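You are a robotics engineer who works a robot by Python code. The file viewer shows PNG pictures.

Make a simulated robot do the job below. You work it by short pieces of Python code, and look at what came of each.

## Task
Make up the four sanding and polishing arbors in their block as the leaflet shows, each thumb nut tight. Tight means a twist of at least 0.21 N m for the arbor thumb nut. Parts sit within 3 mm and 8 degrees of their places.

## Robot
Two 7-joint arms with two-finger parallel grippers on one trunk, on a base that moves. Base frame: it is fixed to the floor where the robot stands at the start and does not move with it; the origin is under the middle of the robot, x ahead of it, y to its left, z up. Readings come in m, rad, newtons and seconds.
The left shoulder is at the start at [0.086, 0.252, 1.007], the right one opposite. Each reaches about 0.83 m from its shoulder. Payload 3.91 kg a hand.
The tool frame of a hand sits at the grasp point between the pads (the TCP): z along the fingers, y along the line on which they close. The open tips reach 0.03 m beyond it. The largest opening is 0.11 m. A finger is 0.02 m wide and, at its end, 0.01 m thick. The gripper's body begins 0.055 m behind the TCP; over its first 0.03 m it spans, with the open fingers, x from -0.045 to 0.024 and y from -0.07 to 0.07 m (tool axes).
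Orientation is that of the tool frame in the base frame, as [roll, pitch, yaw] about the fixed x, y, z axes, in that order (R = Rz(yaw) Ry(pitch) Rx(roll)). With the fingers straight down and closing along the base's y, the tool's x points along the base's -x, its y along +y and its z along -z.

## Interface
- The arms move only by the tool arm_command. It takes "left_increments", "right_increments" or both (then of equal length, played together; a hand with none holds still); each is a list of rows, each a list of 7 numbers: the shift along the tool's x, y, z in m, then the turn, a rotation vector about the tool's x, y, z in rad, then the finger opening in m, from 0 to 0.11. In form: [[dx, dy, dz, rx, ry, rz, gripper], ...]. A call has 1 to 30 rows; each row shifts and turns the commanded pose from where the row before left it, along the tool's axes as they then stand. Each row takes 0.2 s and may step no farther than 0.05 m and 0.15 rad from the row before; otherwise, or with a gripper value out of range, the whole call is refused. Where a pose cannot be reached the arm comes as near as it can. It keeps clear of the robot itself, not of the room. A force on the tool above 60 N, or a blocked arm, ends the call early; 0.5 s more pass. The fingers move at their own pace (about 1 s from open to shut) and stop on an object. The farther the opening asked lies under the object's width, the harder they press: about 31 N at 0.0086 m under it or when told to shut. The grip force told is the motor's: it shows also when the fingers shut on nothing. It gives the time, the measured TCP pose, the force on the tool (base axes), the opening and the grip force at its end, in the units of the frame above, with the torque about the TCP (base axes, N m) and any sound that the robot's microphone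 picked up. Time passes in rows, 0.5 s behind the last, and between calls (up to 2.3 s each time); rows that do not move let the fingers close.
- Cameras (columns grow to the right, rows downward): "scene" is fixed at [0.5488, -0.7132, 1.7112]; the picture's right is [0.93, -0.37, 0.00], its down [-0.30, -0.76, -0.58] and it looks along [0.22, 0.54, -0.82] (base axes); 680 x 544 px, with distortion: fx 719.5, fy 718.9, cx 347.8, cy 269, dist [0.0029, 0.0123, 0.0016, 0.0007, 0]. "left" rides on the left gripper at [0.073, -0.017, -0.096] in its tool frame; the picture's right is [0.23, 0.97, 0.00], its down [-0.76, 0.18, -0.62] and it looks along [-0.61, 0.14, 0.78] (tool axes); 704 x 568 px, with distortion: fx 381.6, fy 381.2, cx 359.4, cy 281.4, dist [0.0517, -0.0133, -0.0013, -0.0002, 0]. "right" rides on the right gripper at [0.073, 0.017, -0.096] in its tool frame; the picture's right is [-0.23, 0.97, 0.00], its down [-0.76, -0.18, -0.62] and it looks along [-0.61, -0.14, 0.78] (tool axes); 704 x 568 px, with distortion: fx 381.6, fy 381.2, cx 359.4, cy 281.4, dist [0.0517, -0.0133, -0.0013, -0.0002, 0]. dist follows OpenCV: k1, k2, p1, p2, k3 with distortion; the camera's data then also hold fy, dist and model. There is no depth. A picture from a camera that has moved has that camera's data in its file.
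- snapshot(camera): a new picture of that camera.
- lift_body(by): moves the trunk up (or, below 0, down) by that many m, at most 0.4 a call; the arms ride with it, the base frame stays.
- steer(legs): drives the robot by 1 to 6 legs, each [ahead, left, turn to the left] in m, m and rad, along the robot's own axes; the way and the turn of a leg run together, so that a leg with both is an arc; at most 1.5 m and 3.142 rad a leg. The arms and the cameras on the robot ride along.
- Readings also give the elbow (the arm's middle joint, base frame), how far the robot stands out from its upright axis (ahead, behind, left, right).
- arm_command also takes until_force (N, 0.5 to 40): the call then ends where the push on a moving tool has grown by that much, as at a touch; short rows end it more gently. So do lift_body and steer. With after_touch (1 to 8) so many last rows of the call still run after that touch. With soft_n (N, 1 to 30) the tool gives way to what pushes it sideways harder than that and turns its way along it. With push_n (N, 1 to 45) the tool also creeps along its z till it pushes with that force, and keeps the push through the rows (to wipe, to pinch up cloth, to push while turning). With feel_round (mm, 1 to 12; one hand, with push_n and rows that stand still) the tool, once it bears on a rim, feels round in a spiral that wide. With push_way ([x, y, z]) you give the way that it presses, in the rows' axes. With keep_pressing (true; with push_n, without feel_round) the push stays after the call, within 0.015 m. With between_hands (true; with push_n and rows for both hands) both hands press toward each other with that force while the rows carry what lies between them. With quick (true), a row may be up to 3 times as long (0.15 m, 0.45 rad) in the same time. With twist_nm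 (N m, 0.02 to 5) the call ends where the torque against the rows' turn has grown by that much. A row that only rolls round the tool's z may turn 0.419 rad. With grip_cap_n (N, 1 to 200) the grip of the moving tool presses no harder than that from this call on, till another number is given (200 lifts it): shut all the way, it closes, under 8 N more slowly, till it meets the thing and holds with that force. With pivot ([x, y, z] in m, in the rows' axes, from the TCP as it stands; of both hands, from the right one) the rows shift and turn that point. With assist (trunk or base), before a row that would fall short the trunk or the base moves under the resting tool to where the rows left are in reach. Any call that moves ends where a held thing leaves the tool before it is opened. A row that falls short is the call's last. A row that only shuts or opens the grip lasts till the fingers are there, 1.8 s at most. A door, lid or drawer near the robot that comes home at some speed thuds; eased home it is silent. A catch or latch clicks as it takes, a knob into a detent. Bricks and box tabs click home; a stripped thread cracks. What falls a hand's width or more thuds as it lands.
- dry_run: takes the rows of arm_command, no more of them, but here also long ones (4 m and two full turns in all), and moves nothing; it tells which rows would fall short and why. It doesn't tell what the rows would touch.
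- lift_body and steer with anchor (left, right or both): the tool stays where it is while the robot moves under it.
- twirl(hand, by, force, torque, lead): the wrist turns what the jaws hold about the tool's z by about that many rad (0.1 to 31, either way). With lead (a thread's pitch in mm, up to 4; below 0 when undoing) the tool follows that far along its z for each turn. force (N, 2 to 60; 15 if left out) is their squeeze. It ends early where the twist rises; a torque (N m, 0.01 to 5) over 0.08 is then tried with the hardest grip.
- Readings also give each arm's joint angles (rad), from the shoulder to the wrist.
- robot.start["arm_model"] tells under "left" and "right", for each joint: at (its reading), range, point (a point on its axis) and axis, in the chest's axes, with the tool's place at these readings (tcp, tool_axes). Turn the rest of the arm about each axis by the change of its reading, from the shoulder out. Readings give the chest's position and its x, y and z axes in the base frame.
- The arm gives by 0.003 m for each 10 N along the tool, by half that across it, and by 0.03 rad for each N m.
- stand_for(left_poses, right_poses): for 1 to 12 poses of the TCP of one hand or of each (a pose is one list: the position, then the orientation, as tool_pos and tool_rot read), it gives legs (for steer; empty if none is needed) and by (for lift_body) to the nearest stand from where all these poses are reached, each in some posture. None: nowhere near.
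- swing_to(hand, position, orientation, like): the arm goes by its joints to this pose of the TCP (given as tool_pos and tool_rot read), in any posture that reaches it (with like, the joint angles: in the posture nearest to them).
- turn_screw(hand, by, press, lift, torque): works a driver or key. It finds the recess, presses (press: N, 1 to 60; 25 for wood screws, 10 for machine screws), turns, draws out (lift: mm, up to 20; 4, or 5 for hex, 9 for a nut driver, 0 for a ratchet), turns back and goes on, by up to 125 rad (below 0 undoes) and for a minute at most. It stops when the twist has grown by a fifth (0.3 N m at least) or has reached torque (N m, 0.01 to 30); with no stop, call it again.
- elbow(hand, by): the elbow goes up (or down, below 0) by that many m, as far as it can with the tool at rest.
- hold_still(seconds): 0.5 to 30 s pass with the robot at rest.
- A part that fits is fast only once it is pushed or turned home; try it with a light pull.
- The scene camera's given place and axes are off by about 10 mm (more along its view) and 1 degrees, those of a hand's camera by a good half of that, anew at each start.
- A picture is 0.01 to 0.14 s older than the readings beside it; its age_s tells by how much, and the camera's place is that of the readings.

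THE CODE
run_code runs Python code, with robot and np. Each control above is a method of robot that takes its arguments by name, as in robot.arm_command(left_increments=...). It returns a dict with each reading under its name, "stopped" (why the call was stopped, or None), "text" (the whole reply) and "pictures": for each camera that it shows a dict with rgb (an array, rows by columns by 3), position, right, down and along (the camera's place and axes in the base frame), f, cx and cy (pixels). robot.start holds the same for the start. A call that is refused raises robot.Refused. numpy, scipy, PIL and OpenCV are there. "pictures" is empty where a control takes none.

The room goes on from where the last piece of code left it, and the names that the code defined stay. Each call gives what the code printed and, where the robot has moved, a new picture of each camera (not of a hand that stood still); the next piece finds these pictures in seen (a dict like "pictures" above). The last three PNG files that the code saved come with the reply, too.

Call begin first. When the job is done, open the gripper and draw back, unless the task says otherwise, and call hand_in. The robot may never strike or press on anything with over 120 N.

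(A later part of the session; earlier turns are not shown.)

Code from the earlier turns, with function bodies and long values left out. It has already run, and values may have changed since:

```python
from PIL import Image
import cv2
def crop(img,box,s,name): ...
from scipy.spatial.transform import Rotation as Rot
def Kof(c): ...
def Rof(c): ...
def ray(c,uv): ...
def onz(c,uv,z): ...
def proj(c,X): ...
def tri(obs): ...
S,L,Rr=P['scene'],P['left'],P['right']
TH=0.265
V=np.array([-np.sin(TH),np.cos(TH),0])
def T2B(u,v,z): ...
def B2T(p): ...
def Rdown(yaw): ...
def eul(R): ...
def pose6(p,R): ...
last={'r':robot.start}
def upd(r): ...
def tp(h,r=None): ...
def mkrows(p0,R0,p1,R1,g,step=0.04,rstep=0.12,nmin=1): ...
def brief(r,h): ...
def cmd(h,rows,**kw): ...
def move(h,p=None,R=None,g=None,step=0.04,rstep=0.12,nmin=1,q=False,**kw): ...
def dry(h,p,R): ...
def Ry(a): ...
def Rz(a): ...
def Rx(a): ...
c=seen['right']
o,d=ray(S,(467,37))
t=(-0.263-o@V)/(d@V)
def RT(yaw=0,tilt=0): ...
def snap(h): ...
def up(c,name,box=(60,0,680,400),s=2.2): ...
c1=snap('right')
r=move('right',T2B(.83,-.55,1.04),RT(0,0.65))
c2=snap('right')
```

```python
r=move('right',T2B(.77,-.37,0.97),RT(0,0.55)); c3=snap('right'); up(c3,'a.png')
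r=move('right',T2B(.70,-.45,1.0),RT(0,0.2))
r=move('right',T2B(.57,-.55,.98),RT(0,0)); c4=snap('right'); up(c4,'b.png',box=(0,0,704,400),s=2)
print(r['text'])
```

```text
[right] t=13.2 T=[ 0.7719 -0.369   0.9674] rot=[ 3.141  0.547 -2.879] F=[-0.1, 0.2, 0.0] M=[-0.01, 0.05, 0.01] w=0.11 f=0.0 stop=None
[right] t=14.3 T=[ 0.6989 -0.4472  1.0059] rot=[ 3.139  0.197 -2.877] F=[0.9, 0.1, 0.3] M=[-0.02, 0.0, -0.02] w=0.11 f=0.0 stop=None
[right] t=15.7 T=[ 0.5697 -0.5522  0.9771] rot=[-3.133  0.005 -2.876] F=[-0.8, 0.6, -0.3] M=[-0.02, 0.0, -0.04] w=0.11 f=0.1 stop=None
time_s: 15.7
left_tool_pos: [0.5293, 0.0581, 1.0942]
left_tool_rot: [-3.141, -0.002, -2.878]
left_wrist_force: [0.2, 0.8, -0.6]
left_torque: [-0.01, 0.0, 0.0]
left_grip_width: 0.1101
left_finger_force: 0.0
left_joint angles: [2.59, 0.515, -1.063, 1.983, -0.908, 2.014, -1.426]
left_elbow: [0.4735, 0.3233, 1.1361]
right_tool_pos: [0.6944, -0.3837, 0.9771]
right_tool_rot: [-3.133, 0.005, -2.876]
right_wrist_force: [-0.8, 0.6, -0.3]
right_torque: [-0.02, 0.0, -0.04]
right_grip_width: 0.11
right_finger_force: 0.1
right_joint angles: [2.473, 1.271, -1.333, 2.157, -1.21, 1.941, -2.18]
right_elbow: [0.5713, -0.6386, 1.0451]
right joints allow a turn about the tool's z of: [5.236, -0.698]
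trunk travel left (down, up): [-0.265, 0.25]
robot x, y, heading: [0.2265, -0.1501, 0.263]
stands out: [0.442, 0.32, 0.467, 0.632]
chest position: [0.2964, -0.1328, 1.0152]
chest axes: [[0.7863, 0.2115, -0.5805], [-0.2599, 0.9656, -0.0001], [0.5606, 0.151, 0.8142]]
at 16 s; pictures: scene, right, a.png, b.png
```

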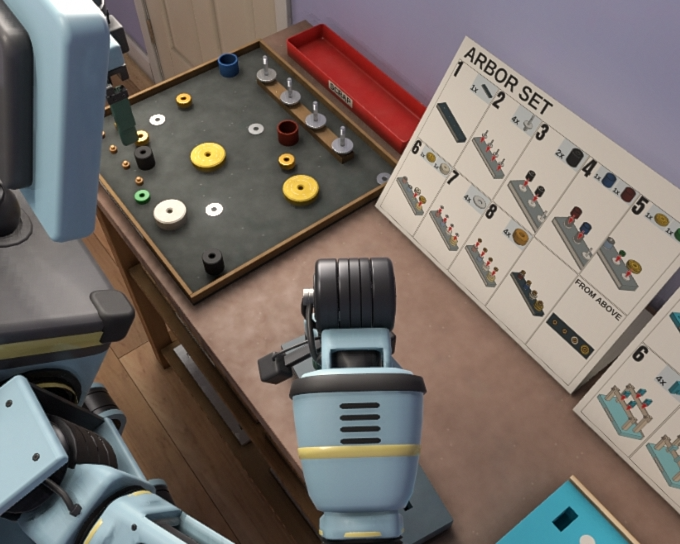

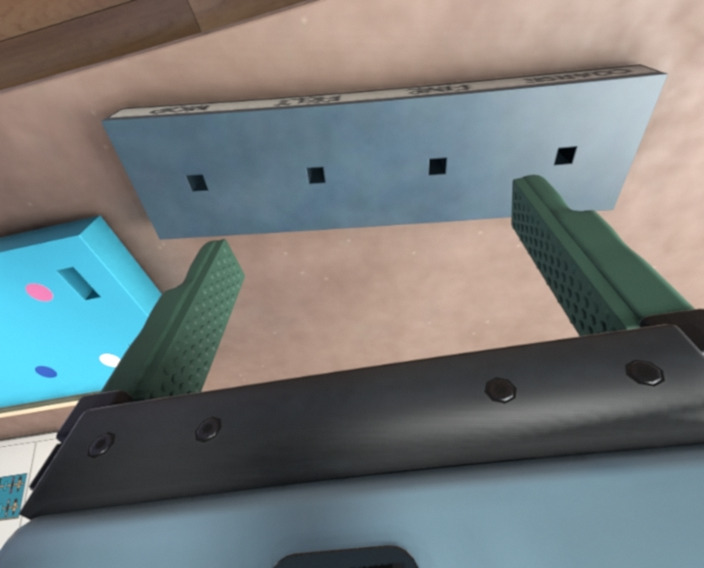

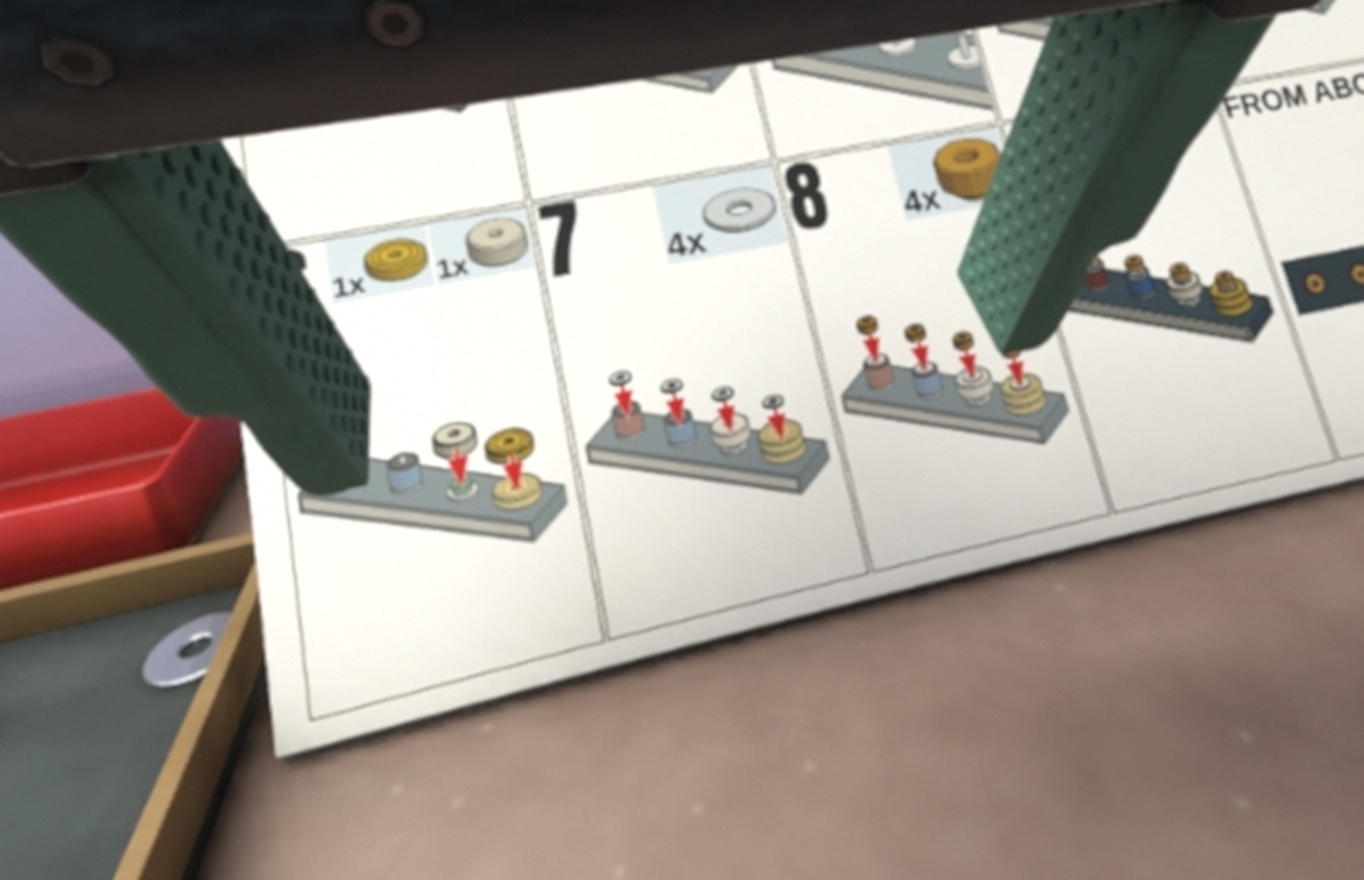

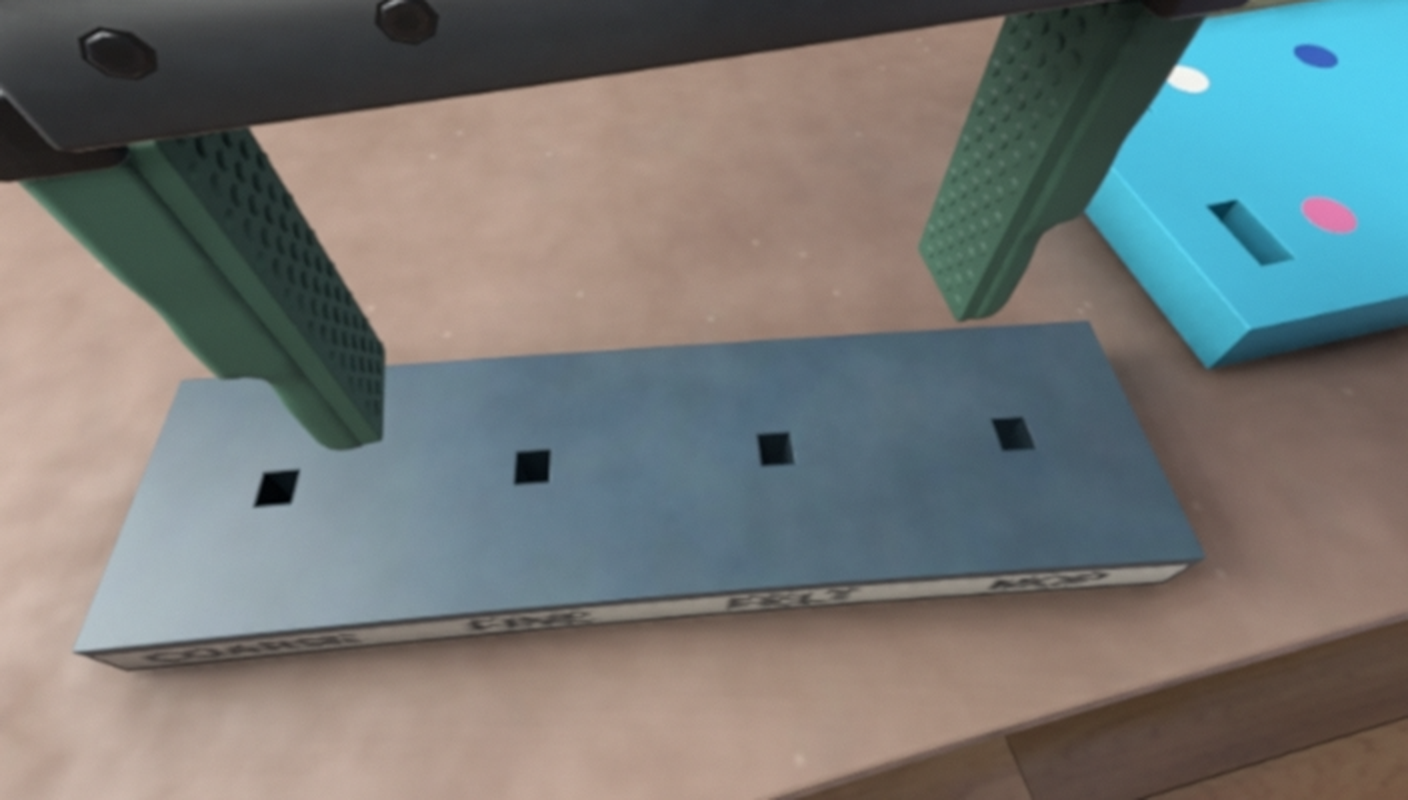

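```python
def shot(h):
    r=robot.snapshot(camera=h); c=dict(r['pictures'][h])
    rr=r if (h+'_tool_pos') in r else last['r']
    c['tp'],c['tR']=tp(h,rr); c['h']=h; return c
r=robot.snapshot(camera='right'); print(r.keys())
views=[]
for (u,v,z,yaw,tilt) in [(.57,-.55,.98,0,0),(.56,-.50,.93,0,0),(.55,-.60,.92,0.4,0),(.60,-.52,.96,-0.7,-0.2),(.58,-.50,.96,-1.57,0),(.60,-.48,.93,-1.57,0.2),(.60,-.52,.95,-2.3,0),(.62,-.55,.96,-3.0,0)]:
    r=move('right',T2B(u,v,z),RT(yaw,tilt),q=True); r=upd(robot.hold_still(seconds=0.5)); brief(r,'right'); views.append(shot('right'))
def sheet(ims,name,cols=3,s=0.7):
    ims=[cv2.resize(i,None,fx=s,fy=s,interpolation=cv2.INTER_AREA if s<1 else cv2.INTER_CUBIC) for i in ims]
    while len(ims)%cols: ims.append(np.zeros_like(ims[0]))
    Image.fromarray(np.vstack([np.hstack(ims[i:i+cols]) for i in range(0,len(ims),cols)])).save(name)
sheet([c['rgb'][:420] for c in views],'a.png')
```

```text
dict_keys(['stopped', 'text', 'taken', 'pictures'])
[right] t=16.7 T=[ 0.5705 -0.5503  0.9791] rot=[ 3.138  0.002 -2.877] F=[-0.6, 0.4, 0.3] M=[0.02, 0.0, -0.01] w=0.11 f=0.1 stop=None
[right] t=18.2 T=[ 0.5601 -0.4999  0.932 ] rot=[ 3.137 -0.007 -2.878] F=[-0.2, 0.1, -0.2] M=[-0.05, 0.02, 0.0] w=0.11 f=0.0 stop=None
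[right] t=19.9 T=[ 0.5487 -0.598   0.9187] rot=[-3.137 -0.002 -2.48 ] F=[-0.1, 0.6, 0.1] M=[0.03, -0.04, -0.03] w=0.11 f=0.1 stop=None
[right] t=22.8 T=[ 0.6028 -0.5214  0.9602] rot=[ 3.139 -0.2    2.709] F=[0.2, -0.3, 0.7] M=[0.01, 0.0, 0.02] w=0.11 f=0.0 stop=None
[right] t=25.3 T=[ 0.5787 -0.5027  0.958 ] rot=[3.139 0.003 1.84 ] F=[-1.1, 0.2, 0.4] M=[-0.04, 0.03, 0.0] w=0.11 f=0.2 stop=None
[right] t=26.6 T=[ 0.6    -0.4806  0.9298] rot=[-3.14   0.198  1.832] F=[0.1, 0.5, -0.5] M=[0.01, 0.0, -0.01] w=0.11 f=0.0 stop=None
[right] t=28.9 T=[ 0.5992 -0.5183  0.9513] rot=[ 3.14  -0.002  1.11 ] F=[0.0, 0.3, 0.4] M=[0.03, 0.01, 0.0] w=0.11 f=0.1 stop=None
[right] t=31.0 T=[ 0.6209 -0.5496  0.9602] rot=[-3.139  0.004  0.405] F=[0.4, 0.8, -0.4] M=[0.03, 0.02, 0.0] w=0.11 f=0.1 stop=None
at 31 s; pictures: scene, right, a.png
```

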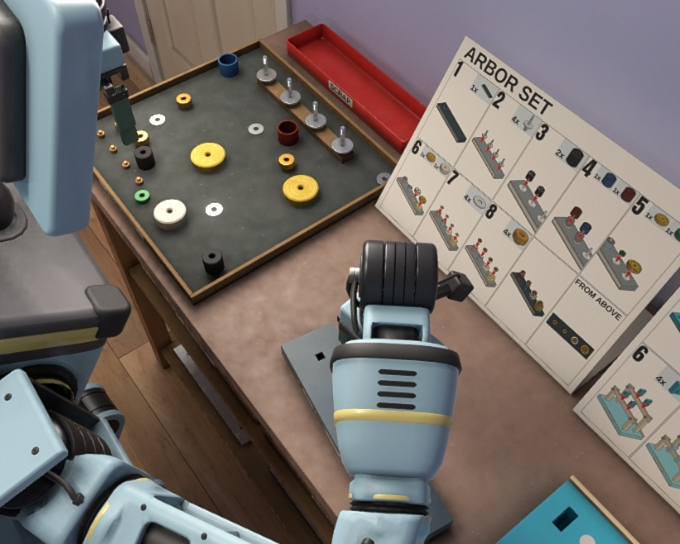

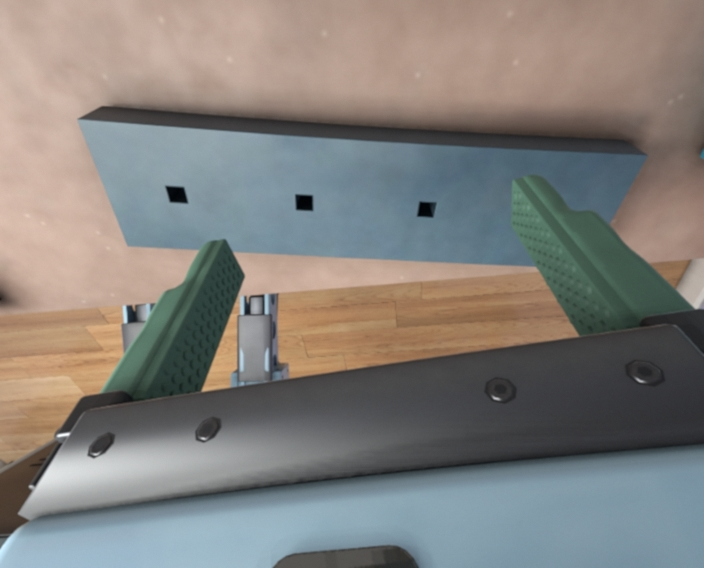

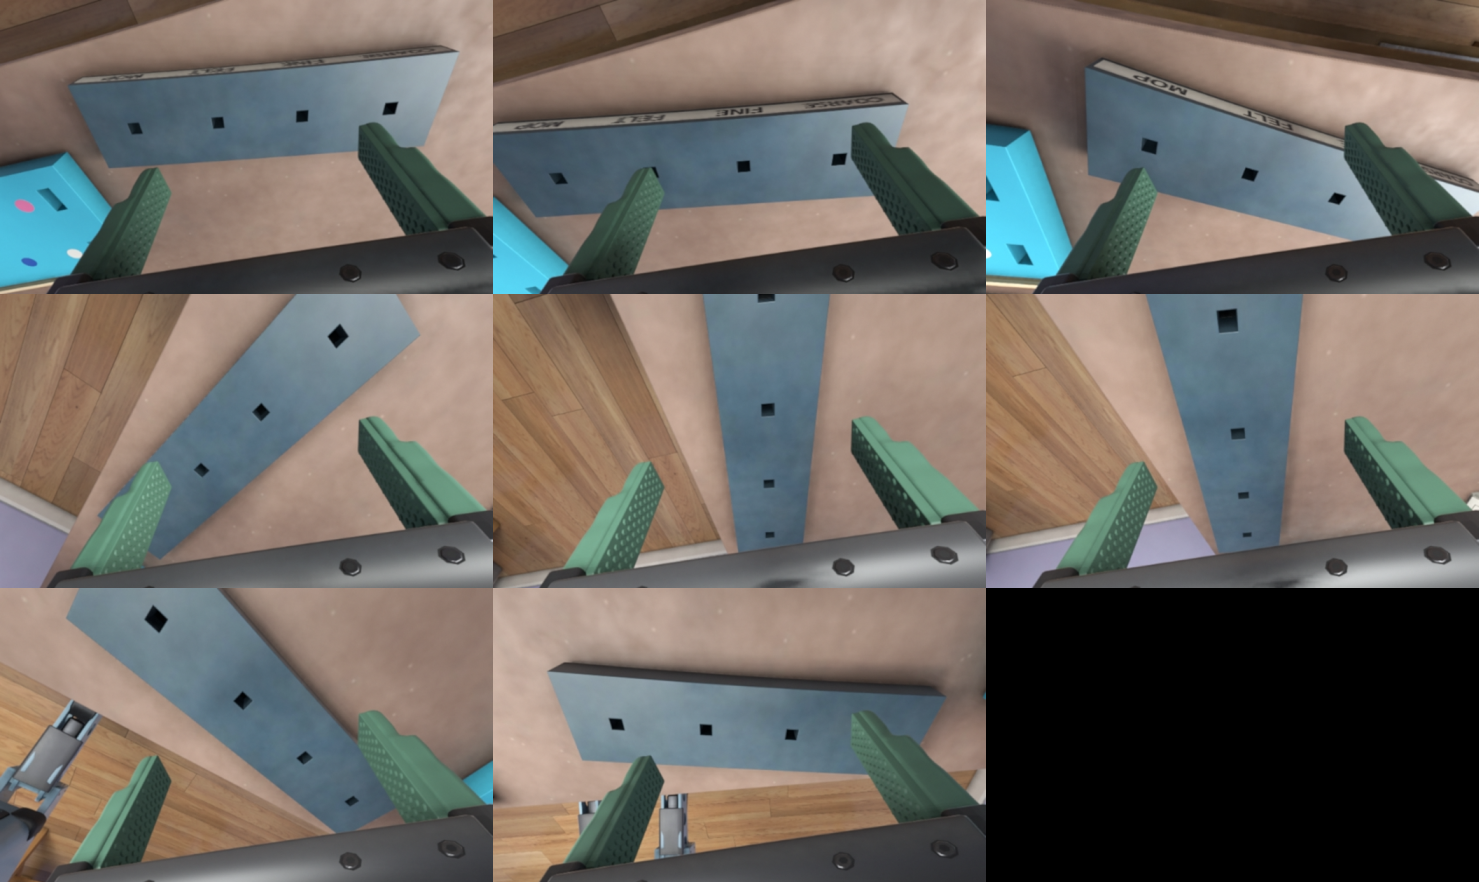

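```python
for c in views:
    print(c['tR'].T@(c['position']-c['tp']), Rot.from_matrix(c['tR'].T@Rof(c)).as_rotvec())
H0=[onz(views[0],uv,.85) for uv in [(558,154),(432,166),(311,175),(193,183)]]
print([B2T(h) for h in H0])
def dethole(c,uv,w=24):
    x,y=int(round(uv[0])),int(round(uv[1]))
    if x<w or y<w or x>704-w or y>400: return None
    pa=c['rgb'][y-w:y+w,x-w:x+w].astype(np.float32)
    pa=cv2.resize(pa,None,fx=4,fy=4,interpolation=cv2.INTER_CUBIC)
    b=pa[...,2]; bord=np.concatenate([b[0],b[-1],b[:,0],b[:,-1]]); bg=np.median(bord)
    m=(b<bg*0.72).astype(np.uint8)
    n,lab,st,ce=cv2.connectedComponentsWithStats(m)
    if n<2: return None
    k=1+np.argmax(st[1:,4]); s=st[k]
    if s[0]==0 or s[1]==0 or s[0]+s[2]>=8*w or s[1]+s[3]>=8*w: return None
    hull=cv2.convexHull(cv2.findNonZero((lab==k).astype(np.uint8))); M=cv2.moments(hull)
    cx,cy=M['m10']/M['m00'],M['m01']/M['m00']
    vis=np.clip(pa,0,255).astype(np.uint8).copy(); cv2.polylines(vis,[hull],True,(255,0,0),1)
    return np.array([x-w+(cx+.5)/4-.5,y-w+(cy+.5)/4-.5]),vis,(hull[:,0]+.5)/4-.5+[x-w,y-w]
obs=[];vis=[]
for i,c in enumerate(views):
    for j in range(4):
        d=dethole(c,proj(c,H0[j]),30)
        if d: obs.append((i,j,d[0],d[2])); v=d[1]; cv2.putText(v,f'{i},{j}',(5,20),0,.7,(255,255,0)); vis.append(v)
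sheet(vis,'a.png',cols=7,s=.85)
```

```text
[ 0.0736  0.0167 -0.0959] [-0.4789 -0.6013  1.7232]
[ 0.072   0.0161 -0.0951] [-0.4776 -0.6028  1.7232]
[ 0.0713  0.0168 -0.0955] [-0.4773 -0.6049  1.7242]
[ 0.0719  0.0167 -0.0966] [-0.4772 -0.6046  1.7222]
[ 0.0733  0.0167 -0.096 ] [-0.4794 -0.6009  1.7236]
[ 0.0724  0.0169 -0.0968] [-0.4792 -0.6014  1.7225]
[ 0.0728  0.018  -0.0946] [-0.4783 -0.6059  1.7221]
[ 0.0726  0.0178 -0.096 ] [-0.4792 -0.602   1.7255]
[array([ 0.6053, -0.438 ,  0.85  ]), array([ 0.5948, -0.5106,  0.85  ]), array([ 0.5834, -0.5835,  0.85  ]), array([ 0.5723, -0.6559,  0.85  ])]
at 31 s; pictures: a.png
```

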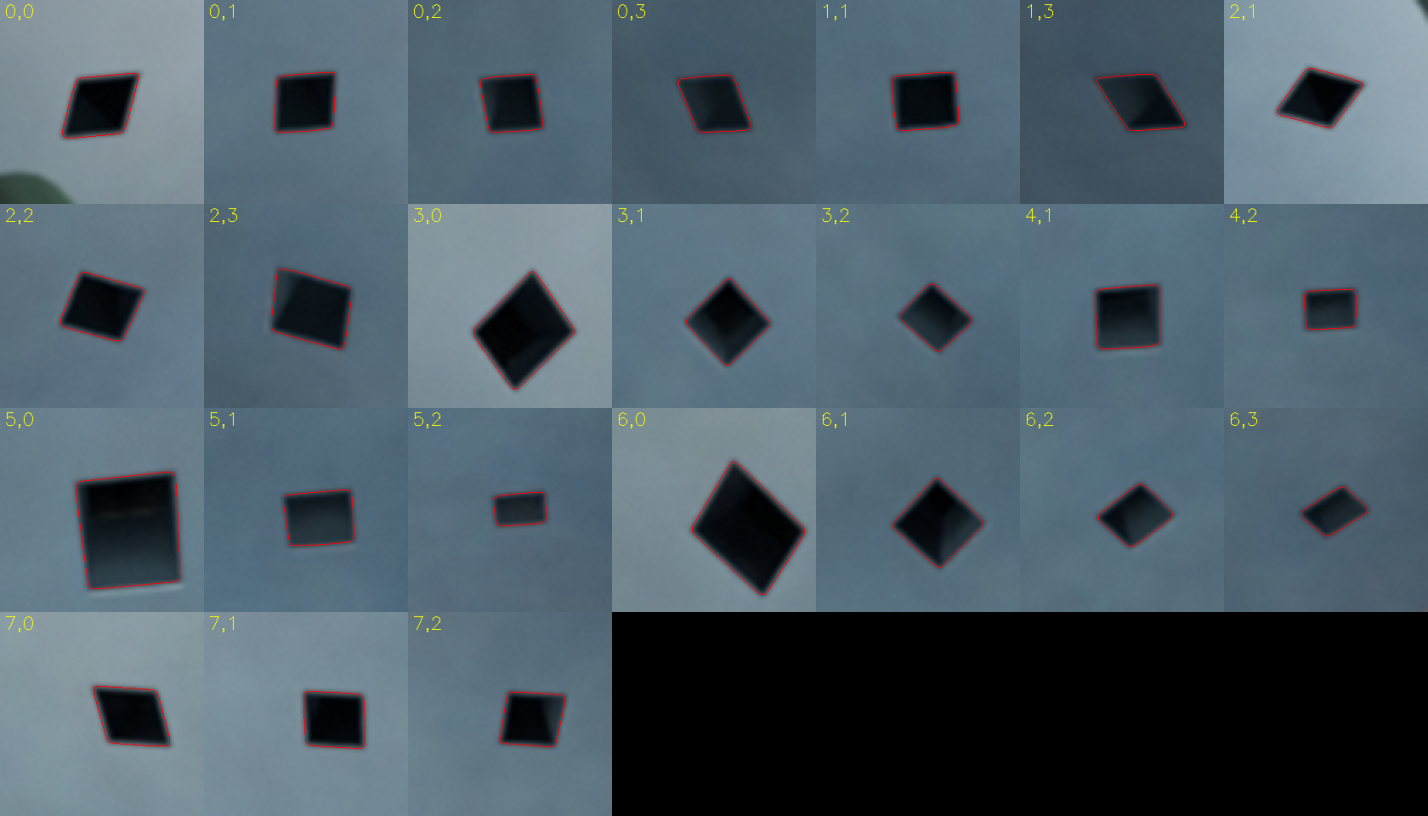

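```python
from scipy.optimize import least_squares
R_nom={'right':Rot.from_rotvec(np.mean([Rot.from_matrix(c['tR'].T@Rof(c)).as_rotvec() for c in views],0)).as_matrix()}
t_nom={'right':np.mean([c['tR'].T@(c['position']-c['tp']) for c in views],0)}
print(t_nom)
def toolfromcam(c):
    h=c['h']; R=Rof(c)@R_nom[h].T; return np.array(c['position'])-R@t_nom[h],R
def camat(c,p,R,x):
    h=c['h']; d=dict(c); Rc=R@R_nom[h]@Rot.from_rotvec(x[3:6]).as_matrix()
    d['position']=p+R@(t_nom[h]+x[:3]); d['right'],d['down'],d['along']=Rc.T; return d
def ba(mode):
    def res(x):
        out=[]
        for i,j,uv,_ in obs:
            c=views[i]; p,R=(c['tp'],c['tR']) if mode=='tool' else toolfromcam(c)
            out+=list(proj(camat(c,p,R,x),x[6+3*j:9+3*j])-uv)
        return np.array(out)
    s=least_squares(res,np.r_[np.zeros(6),np.concatenate(H0)],x_scale=1e-3)
    print(mode,'rms',np.sqrt(np.mean(s.fun**2)),s.x[:6]); Hs=s.x[6:].reshape(4,3); print(np.array([B2T(h) for h in Hs]),np.linalg.norm(np.diff(Hs,axis=0),axis=1))
    print(np.round(s.fun.reshape(-1,2).T,1)); return s
s1=ba('tool'); s2=ba('cam')
```

```text
{'right': array([ 0.0725,  0.0169, -0.0958])}
tool rms 0.618471796940438 [ 0.0071 -0.0023 -0.0062 -0.0066  0.0067  0.0017]
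[[ 0.6057 -0.4353  0.8485]
 [ 0.5943 -0.5106  0.8484]
 [ 0.5828 -0.5858  0.8482]
 [ 0.5711 -0.6613  0.8487]] [0.0762 0.0761 0.0764]
[[ 1.   1.1  1.   0.1  0.9  0.2 -0.8 -0.2 -0.5 -1.2 -1.5 -1.6  0.4  0.4  0.3  0.2  0.2  0.4  0.4 -0.1 -0.6 -0.5  0.   0.3]
 [ 0.1 -0.  -0.1  0.  -0.2 -0.1 -0.2 -0.   0.2  0.4  0.5  0.5 -1.5 -1.1 -0.4  0.8  0.4  0.1  0.3 -0.3  0.1  0.2  0.2  0.1]]
cam rms 0.5642992565828326 [ 0.0088 -0.001   0.002  -0.025   0.0029  0.0009]
[[ 0.6058 -0.4373  0.8441]
 [ 0.5944 -0.5115  0.8447]
 [ 0.5829 -0.5859  0.8453]
 [ 0.5713 -0.66    0.8454]] [0.0751 0.0753 0.075 ]
[[ 0.2  0.9  0.5  0.5  0.6 -0.2  0.3  0.3 -0.4 -0.5 -1.1 -1.3  1.2  1.  -0.2 -0.2 -0.1 -0.4  0.4  0.5 -0.5 -0.5 -0.7 -0. ]
 [ 0.3  0.4  0.7  0.3  0.1  0.  -1.2 -0.3 -0.1  0.3  0.  -0.4  0.2 -0.2 -0.  -0.  -0.8  0.4  0.9  0.8 -0.1 -0.8 -0.6 -0.1]]
at 31 s; pictures: none, as the robot has not moved
```

```python
r=move('right',T2B(.60,-.52,.98),RT(-1.57,0),q=True)
for (u,v,z,yaw,tilt) in [(.59,-.55,.93,-1.57,-0.5),(.60,-.50,.92,-1.57,0.45),(.58,-.52,.95,-0.6,0),(.61,-.53,.92,0,-0.45),(.55,-.52,.90,0,0.4),(.58,-.55,.90,-0.15,0),(.59,-.47,.90,-0.15,0),(.57,-.62,.90,-0.15,0)]:
    r=move('right',T2B(u,v,z),RT(yaw,tilt),q=True); r=upd(robot.hold_still(seconds=0.5)); brief(r,'right'); views.append(shot('right'))
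H0=list(s2.x[6:].reshape(4,3))
obs=[];vis=[]
for i,c in enumerate(views):
    cc=camat(c,*toolfromcam(c),s2.x)
    for j in range(4):
        d=dethole(c,proj(cc,H0[j]),26)
        if d: obs.append((i,j,d[0],d[2])); v=d[1]; cv2.putText(v,f'{i},{j}',(5,20),0,.7,(255,255,0)); vis.append(v)
sheet(vis,'a.png',cols=9,s=.7)
s1=ba('tool'); s2=ba('cam')
```

```text
[right] t=35.7 T=[ 0.5891 -0.55    0.9304] rot=[-3.138 -0.505  1.828] F=[0.3, -0.7, -0.6] M=[0.02, -0.02, 0.01] w=0.11 f=0.0 stop=None
[right] t=38.2 T=[ 0.6    -0.4987  0.9205] rot=[3.14  0.451 1.842] F=[0.7, -0.4, 0.1] M=[0.0, -0.03, 0.0] w=0.11 f=0.2 stop=None
[right] t=40.8 T=[ 0.5817 -0.5206  0.9498] rot=[3.14  0.001 2.807] F=[0.6, 0.0, 0.1] M=[0.0, -0.01, 0.0] w=0.11 f=0.1 stop=None
[right] t=43.3 T=[ 0.6084 -0.5307  0.9201] rot=[-3.138 -0.458 -2.881] F=[-0.5, -0.1, 0.5] M=[-0.01, -0.01, 0.01] w=0.11 f=0.0 stop=None
[right] t=45.6 T=[ 0.5585 -0.5216  0.9013] rot=[ 3.141  0.302 -2.881] F=[0.4, 0.5, 0.2] M=[-0.01, 0.02, 0.04] w=0.11 f=0.1 stop=None
[right] t=47.1 T=[ 0.5786 -0.5481  0.8997] rot=[ 3.134  0.    -3.023] F=[0.1, 0.0, 0.2] M=[0.0, -0.02, 0.01] w=0.11 f=0.0 stop=None
[right] t=48.4 T=[ 0.5926 -0.468   0.9014] rot=[-3.136 -0.003 -3.022] F=[-0.9, 0.0, 0.0] M=[0.0, -0.05, -0.02] w=0.11 f=0.0 stop=None
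[right] t=50.2 T=[ 0.5651 -0.6248  0.8989] rot=[-3.137 -0.002 -3.032] F=[0.1, -0.3, 0.2] M=[0.01, 0.01, 0.03] w=0.11 f=0.0 stop=None
tool rms 1.9064189810120786 [ 0.0041 -0.002  -0.0044 -0.0005  0.0025  0.0007]
[[ 0.6056 -0.4368  0.8494]
 [ 0.5944 -0.5111  0.8483]
 [ 0.583  -0.5855  0.8481]
 [ 0.5735 -0.6637  0.8442]] [0.0752 0.0752 0.0789]
[[ 1.8  1.1  1.1 -0.8 -0.  -0.3  0.1  0.1  0.3 -5.3 -1.7 -2.  -1.9  0.9  1.1 -0.1  0.3  0.5  0.6  1.   0.6  4.5 -0.6  0.3  0.6 -7.2  0.4  0.8  1.6
   1.1  3.5 -1.3 -2.  -1.8  0.1  1.6  1.5  1.4]
 [ 0.  -0.6 -0.6  0.7  0.8 -0.3 -0.5  0.2  0.1 -1.6  0.   0.4  0.4 -1.8 -1.   0.   0.5  0.8 -0.5 -0.7 -0.7 -3.4  0.3 -0.6 -0.5  8.5 -0.4  0.   1.3
   1.2 -1.4 -1.3 -1.2 -1.1  1.9 -1.3 -1.2  2.9]]
cam rms 1.990087040870411 [ 0.0048 -0.0015 -0.0022 -0.0102  0.0003 -0.0001]
[[ 0.6054 -0.4379  0.8486]
 [ 0.5943 -0.5118  0.8486]
 [ 0.583  -0.5855  0.8489]
 [ 0.5736 -0.6628  0.8452]] [0.0748 0.0745 0.0779]
[[ 1.3  1.2  1.4  0.2  1.1  0.2  0.2  1.8  1.3 -4.6 -0.8 -1.5 -1.4  1.6  1.6 -0.2  0.3  0.4 -0.   1.   0.9  4.8 -0.3 -0.1  0.1 -8.   1.1  1.   1.
   0.9  3.7 -1.5 -2.  -1.8 -0.9  0.4 -0.5 -0.8]
 [ 0.2  0.3  0.3  1.7 -0.4 -0.5 -0.4 -1.3 -1.1 -2.5 -2.5 -1.6 -1.7  0.1  0.   0.4  0.7  0.3 -0.2  0.4  0.4 -2.8 -0.3 -0.5 -0.4  8.5 -0.7 -0.8 -0.4
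  -0.3 -3.3  0.8  1.3  1.   2.6 -0.6 -0.7  3.2]]
at 50 s; pictures: scene, right, a.png
```

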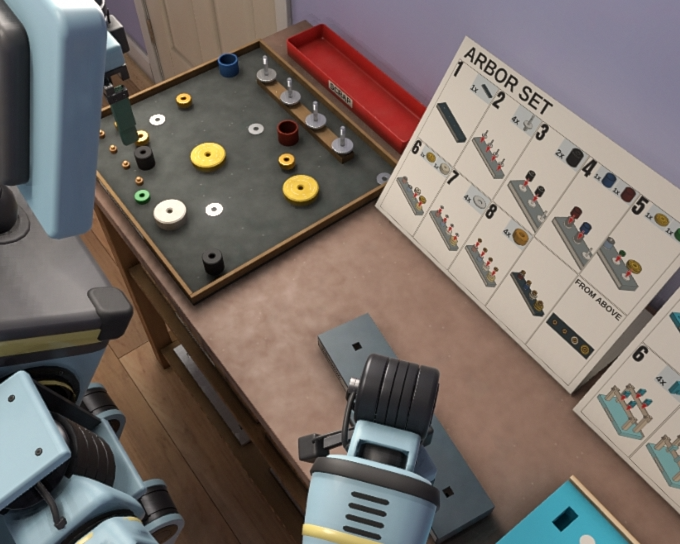

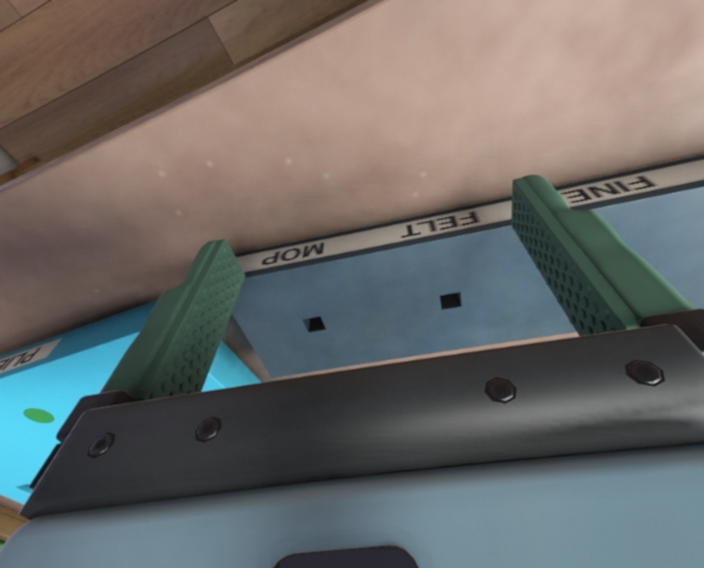

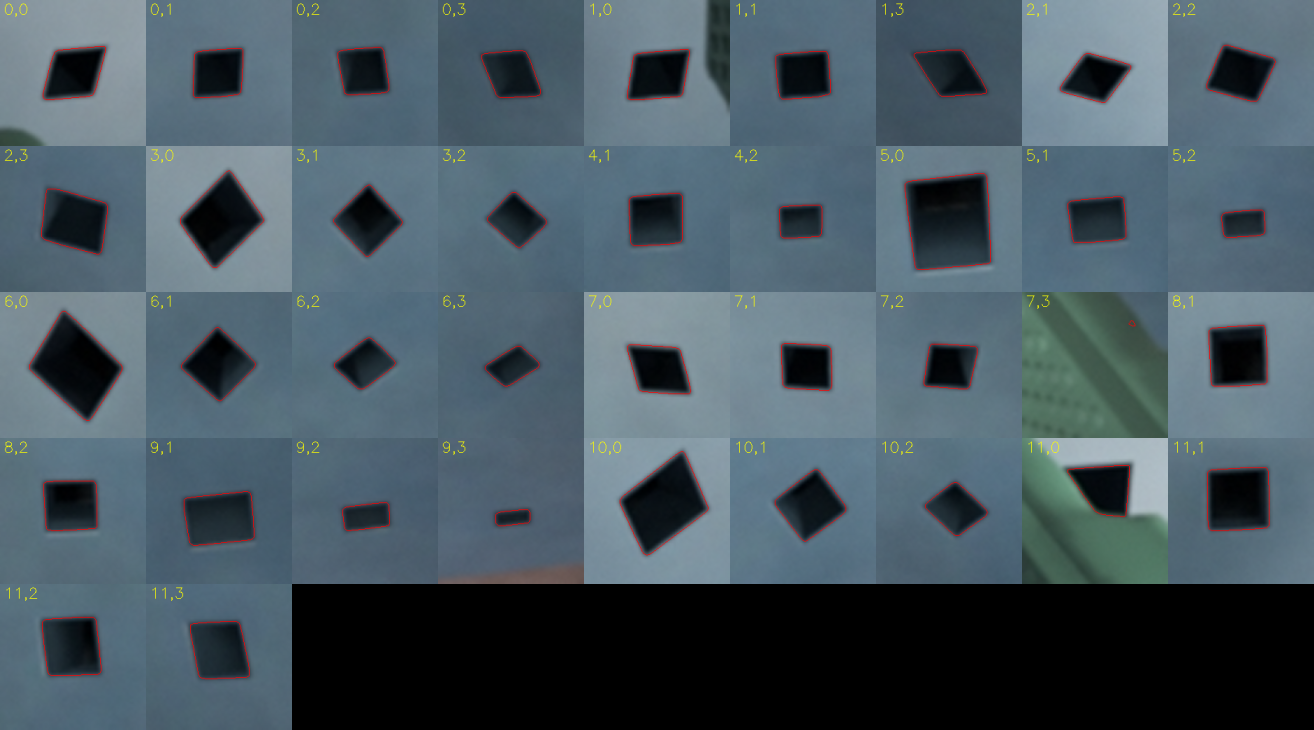

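```python
r=move('right',T2B(.57,-.56,.99),RT(0,0)); r=upd(robot.hold_still(seconds=0.5)); cN=shot('right'); print(r['text'])
ims=[]
for c in views[10:]+[cN]:
    cc=camat(c,*toolfromcam(c),s2.x); im=c['rgb'].copy()
    for h in H0:
        p=proj(cc,h); 
        if np.all(np.abs(p)<2000): cv2.circle(im,(int(p[0]),int(p[1])),5,(255,0,0),1)
    ims.append(im[:420])
sheet(ims,'a.png')
```

```text
[right] t=51.3 T=[ 0.5693 -0.5584  0.9879] rot=[ 3.139  0.006 -2.875] F=[-0.3, 0.4, 0.7] M=[0.01, 0.0, 0.03] w=0.11 f=0.1 stop=None
time_s: 51.8
left_tool_pos: [0.5292, 0.057, 1.0946]
left_tool_rot: [3.141, 0.0, -2.878]
left_wrist_force: [0.8, 0.6, 0.3]
left_mean force: [0.19, -0.02, -0.07]
left_torque: [0.05, -0.01, 0.04]
left_grip_width: 0.1101
left_finger_force: 0.1
left_joint angles: [2.578, 0.529, -1.086, 2.002, -0.918, 1.991, -1.436]
left_elbow: [0.4698, 0.3247, 1.1424]
right_tool_pos: [0.6962, -0.3901, 0.9876]
right_tool_rot: [3.139, 0.006, -2.874]
right_wrist_force: [-0.6, 0.3, -0.8]
right_mean force: [0.32, 0.24, 0.08]
right_torque: [0.0, -0.03, -0.04]
right_grip_width: 0.11
right_finger_force: 0.0
right_joint angles: [2.574, 1.293, -1.454, 2.14, -1.199, 1.913, -2.225]
right_elbow: [0.5611, -0.646, 1.0599]
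trunk travel left (down, up): [-0.273, 0.241]
robot x, y, heading: [0.2265, -0.1501, 0.263]
stands out: [0.442, 0.319, 0.47, 0.633]
chest position: [0.2949, -0.1325, 1.0251]
chest axes: [[0.7909, 0.2128, -0.5738], [-0.2598, 0.9657, 0.0001], [0.5541, 0.149, 0.819]]
at 52 s; pictures: scene, right, a.png
```

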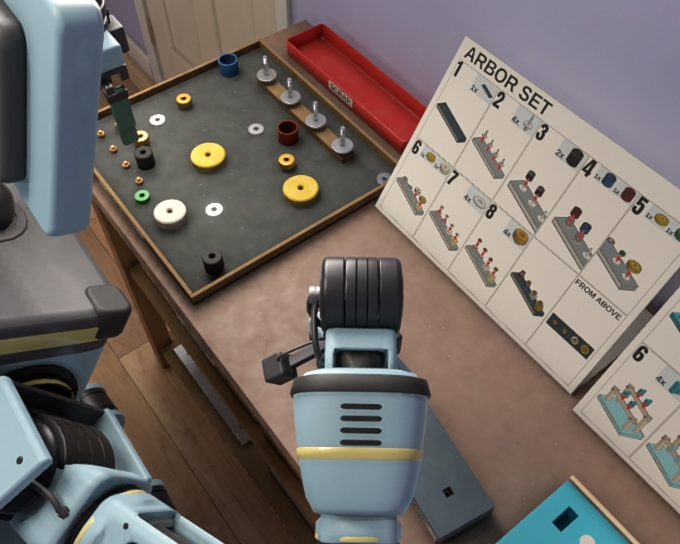

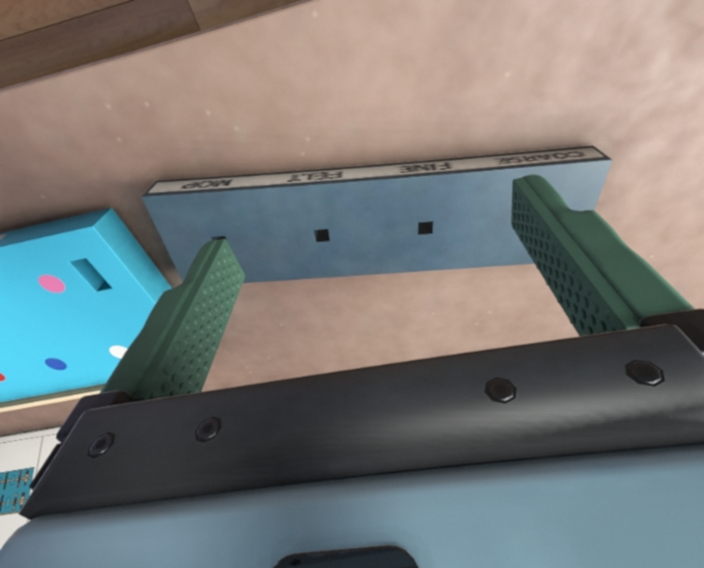

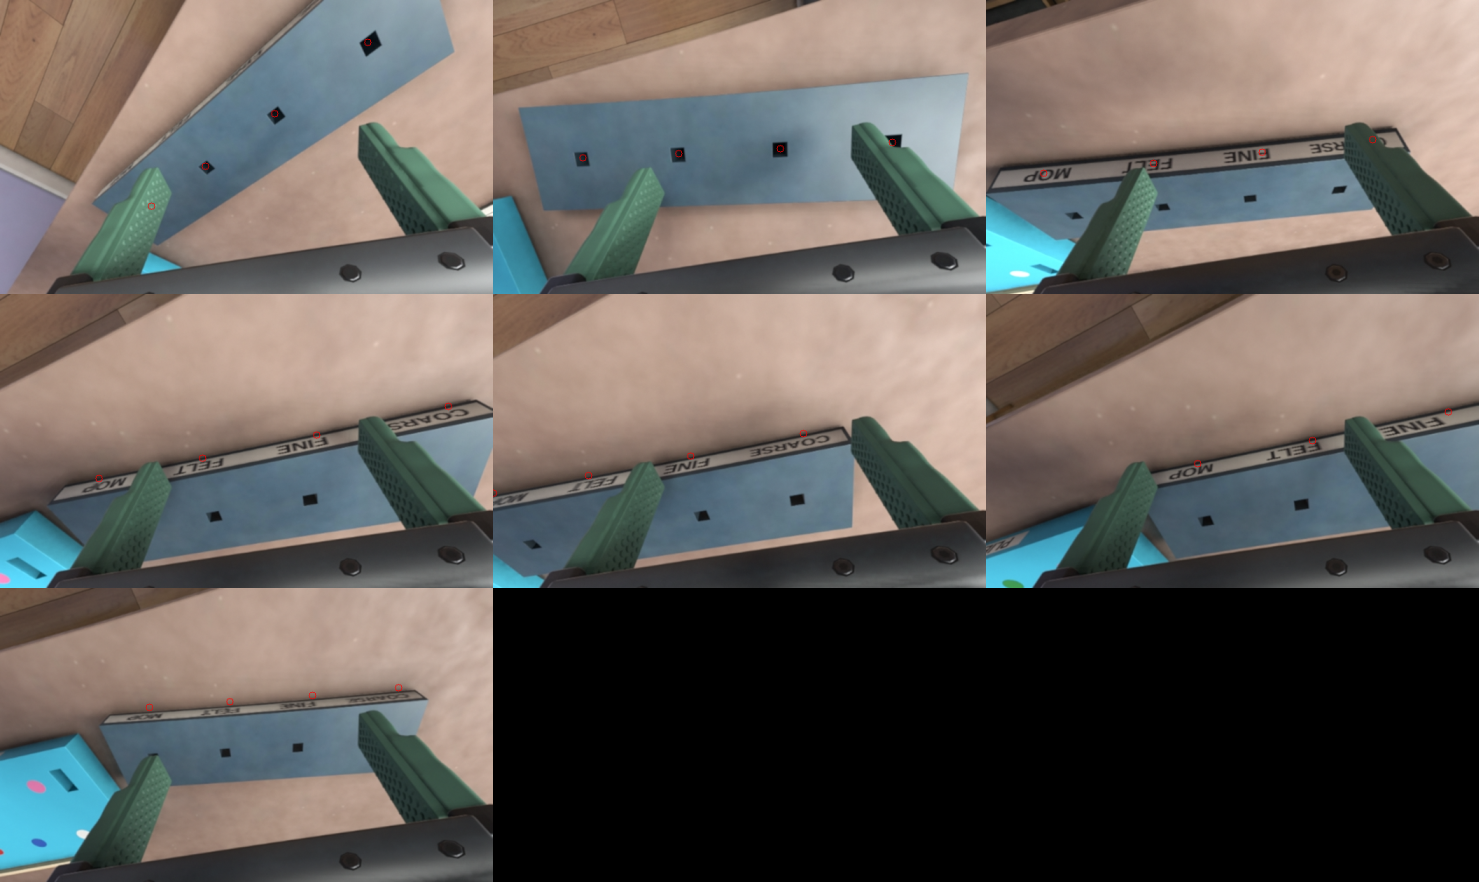

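```python
obs=[o for o in obs if (o[0],o[1]) not in [(7,3),(11,0)] and o[0]<12]
def toolavg(c):
    p,R=toolfromcam(c); d=Rot.from_matrix(R.T@c['tR']).as_rotvec()
    return (p+c['tp'])/2,R@Rot.from_rotvec(d/2).as_matrix()
def ba2():
    def res(x):
        out=[]
        for i,j,uv,_ in obs:
            c=views[i]; out+=list(proj(camat(c,*toolavg(c),x),x[6+3*j:9+3*j])-uv)
        return np.array(out)
    s=least_squares(res,np.r_[np.zeros(6),np.concatenate(H0)],x_scale=1e-3)
    print('rms',np.sqrt(np.mean(s.fun**2)),s.x[:6]); Hs=s.x[6:].reshape(4,3); print(np.array([B2T(h) for h in Hs]),np.linalg.norm(np.diff(Hs,axis=0),axis=1))
    print(np.sqrt(np.diag(np.linalg.inv(s.jac.T@s.jac)))[:9]*np.sqrt(np.mean(s.fun**2))*1.7); return s
s1=ba('tool'); s2=ba('cam'); s3=ba2()
CAL={'right':s3.x[:6].copy()}; Horig=s3.x[6:].reshape(4,3).copy()
def cal(c): return camat(c,*toolavg(c),CAL[c['h']])
cc=cal(cN)
for uv in [(425,228),(322,235)]:
    d=dethole(cN,uv); print(B2T(onz(cc,d[0],Horig[:,2].mean())))
print([B2T(onz(cc,uv,.848)) for uv in [(145,196),(611,159)]])
for i,j,uv,hull in obs[:9]:
    pts=np.array([onz(cal(views[i]),p,Horig[j,2])[:2] for p in hull]); print(cv2.minAreaRect((pts*1000).astype(np.float32))[1:])
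```

```text
tool rms 0.8316232266491209 [ 0.0064 -0.0015 -0.0044 -0.0072  0.0036  0.0006]
[[ 0.6059 -0.4358  0.8481]
 [ 0.5944 -0.5107  0.8473]
 [ 0.583  -0.5857  0.8474]
 [ 0.5713 -0.661   0.8477]] [0.0757 0.0758 0.0762]
[[ 1.4  1.1  0.9  0.1 -0.   0.3 -0.1 -0.8 -0.4 -1.  -1.2 -1.7 -1.8  0.4  0.5 -0.2 -0.1  0.2  0.1  0.2 -0.  -0.1 -0.8 -0.2  0.2  0.1  0.4  1.2  0.8
   0.4 -1.2 -1.8 -1.8  1.9  1.9  1.3]
 [ 0.3 -0.4 -0.3 -0.3  0.8 -0.3 -0.3  0.   0.3  0.3  0.8  0.6  0.6 -1.9 -1.1 -0.4  0.2  0.3 -0.3 -0.3 -0.5 -0.1 -0.1 -0.4 -0.1  0.4  0.5  1.5  1.1
   1.3 -0.5 -0.9 -0.9  0.1  0.1 -0.4]]
cam rms 0.8089804431690735 [ 0.0075 -0.0009 -0.002  -0.0182  0.0011  0.    ]
[[ 0.6058 -0.4369  0.847 ]
 [ 0.5943 -0.5113  0.8476]
 [ 0.5829 -0.5857  0.848 ]
 [ 0.5713 -0.6599  0.8486]] [0.0753 0.0753 0.0751]
[[ 0.6  1.1  1.1  1.1  0.8  0.8  0.1  0.7  0.5 -0.2 -0.4 -1.2 -1.3  1.   1.  -0.2 -0.2 -0.  -0.4  0.1  0.2 -0.3 -0.4 -0.7 -0.4  0.7  0.5  0.4  0.5
   0.4 -1.5 -1.9 -1.8  0.7 -0.  -0.8]
 [ 0.5  0.5  0.7  0.6 -0.4 -0.4 -0.2 -1.5 -0.8 -0.5 -1.4 -1.3 -1.5 -0.1 -0.2 -0.   0.3 -0.3 -0.2  0.8  0.7  0.6 -0.9 -0.4 -0.   0.2 -0.2 -0.2 -0.4
  -0.6  1.8  1.6  1.2  1.   0.7 -0.1]]
rms 0.6399100726387794 [ 0.0069 -0.0012 -0.0032 -0.0126  0.0022  0.0003]
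[[ 0.6058 -0.4364  0.8475]
 [ 0.5943 -0.511   0.8475]
 [ 0.5829 -0.5857  0.8477]
 [ 0.5713 -0.6604  0.8482]] [0.0755 0.0755 0.0756]
[0.0011 0.001  0.001  0.0047 0.0045 0.0038 0.0005 0.0005 0.0007]
[ 0.6435 -0.5295  0.8477]
[ 0.6325 -0.6041  0.8477]
[array([ 0.5764, -0.7103,  0.848 ]), array([ 0.6206, -0.4102,  0.848 ])]
((11.011317253112793, 11.111749649047852), 6.351073741912842)
((10.883252143859863, 10.81745433807373), 6.3698015213012695)
((10.781662940979004, 10.498123168945312), 6.243714332580566)
((10.941661834716797, 10.520394325256348), 5.974029541015625)
((10.796036720275879, 10.893756866455078), 7.178442478179932)
((10.789261817932129, 10.791913986206055), 6.867748737335205)
((10.98539924621582, 10.305889129638672), 6.777490615844727)
((10.754232406616211, 11.086695671081543), 6.6985907554626465)
((10.829736709594727, 10.860535621643066), 6.6632184982299805)
at 52 s; pictures: none, as the robot has not moved
```

```python
dry('right',T2B(.638,-.5668,.99),RT(-0.148-np.pi/2,0))
r=move('right',T2B(.638,-.5668,.99),RT(-0.148-np.pi/2,0),rstep=0.08)
for k in range(3):
    r=cmd('right',[[0,0,0,0,0,0,.11]]*2); brief(r,'right')
for d in [(0.001,0,0),(0.001,0,0),(0.001,0,0),(-0.001,0,0),(-0.001,0,0),(-0.001,0,0),(0,0.001,0),(0,0.001,0),(0,-0.002,0)]:
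    r=cmd('right',[list(d)+[0,0,0,.11]]); c=shot('right'); print(d,B2T(tp('right')[0]),B2T(toolfromcam(c)[0]),B2T(onz(cal(c),dethole(c,proj(cal(c),T2B(.6325,-.6041,.8477)))[0],.8477)),dethole(c,proj(cal(c),T2B(.6325,-.6041,.8477)))[0])
```

```text
every row is in reach
[right] t=56.5 T=[ 0.6412 -0.5656  0.9937] rot=[-3.137 -0.003  1.692] F=[0.1, 0.5, 0.0] M=[0.02, 0.01, -0.01] w=0.11 f=0.0 stop=None
[right] t=57.0 T=[ 0.6411 -0.5658  0.9937] rot=[-3.137 -0.005  1.692] F=[0.2, -0.3, -0.1] M=[-0.01, 0.02, -0.04] w=0.11 f=0.1 stop=None
[right] t=57.5 T=[ 0.6411 -0.5659  0.9937] rot=[-3.137 -0.005  1.693] F=[0.5, -1.1, 0.5] M=[-0.01, 0.0, 0.04] w=0.11 f=0.1 stop=None
[right] t=58.0 T=[ 0.6411 -0.5659  0.9938] rot=[-3.137 -0.005  1.693] F=[0.3, 0.3, -0.3] M=[0.02, -0.05, 0.02] w=0.11 f=0.1 stop=None
(0.001, 0, 0) [ 0.6411 -0.5659  0.9938] [ 0.6421 -0.5662  0.993 ] [ 0.6329 -0.6041  0.8477] [371.843  192.0476]
(0.001, 0, 0) [ 0.638  -0.564   0.9928] [ 0.6404 -0.5644  0.9932] [ 0.6317 -0.6031  0.8477] [374.1497 192.7772]
(0.001, 0, 0) [ 0.6395 -0.5625  0.9927] [ 0.6392 -0.5642  0.9931] [ 0.632  -0.6029  0.8477] [374.2964 193.4378]
(-0.001, 0, 0) [ 0.6409 -0.5655  0.9924] [ 0.6428 -0.5639  0.9914] [ 0.6337 -0.6037  0.8477] [373.225  193.9027]
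(-0.001, 0, 0) [ 0.6407 -0.564   0.9933] [ 0.6407 -0.5657  0.992 ] [ 0.6325 -0.6037  0.8477] [373.1   193.033]
(-0.001, 0, 0) [ 0.6411 -0.5663  0.9922] [ 0.6409 -0.566   0.991 ] [ 0.6333 -0.6034  0.8477] [372.5862 191.6846]
(0, 0.001, 0) [ 0.6408 -0.5655  0.9929] [ 0.6417 -0.567   0.9913] [ 0.6334 -0.6029  0.8477] [372.3987 190.8245]
(0, 0.001, 0) [ 0.6408 -0.5655  0.993 ] [ 0.6417 -0.567   0.9913] [ 0.6334 -0.6028  0.8477] [372.3032 190.6812]
(0, -0.002, 0) [ 0.64   -0.5657  0.9919] [ 0.6404 -0.566   0.9918] [ 0.6326 -0.6029  0.8477] [372.7682 190.9719]
at 62 s; pictures: scene, right
```

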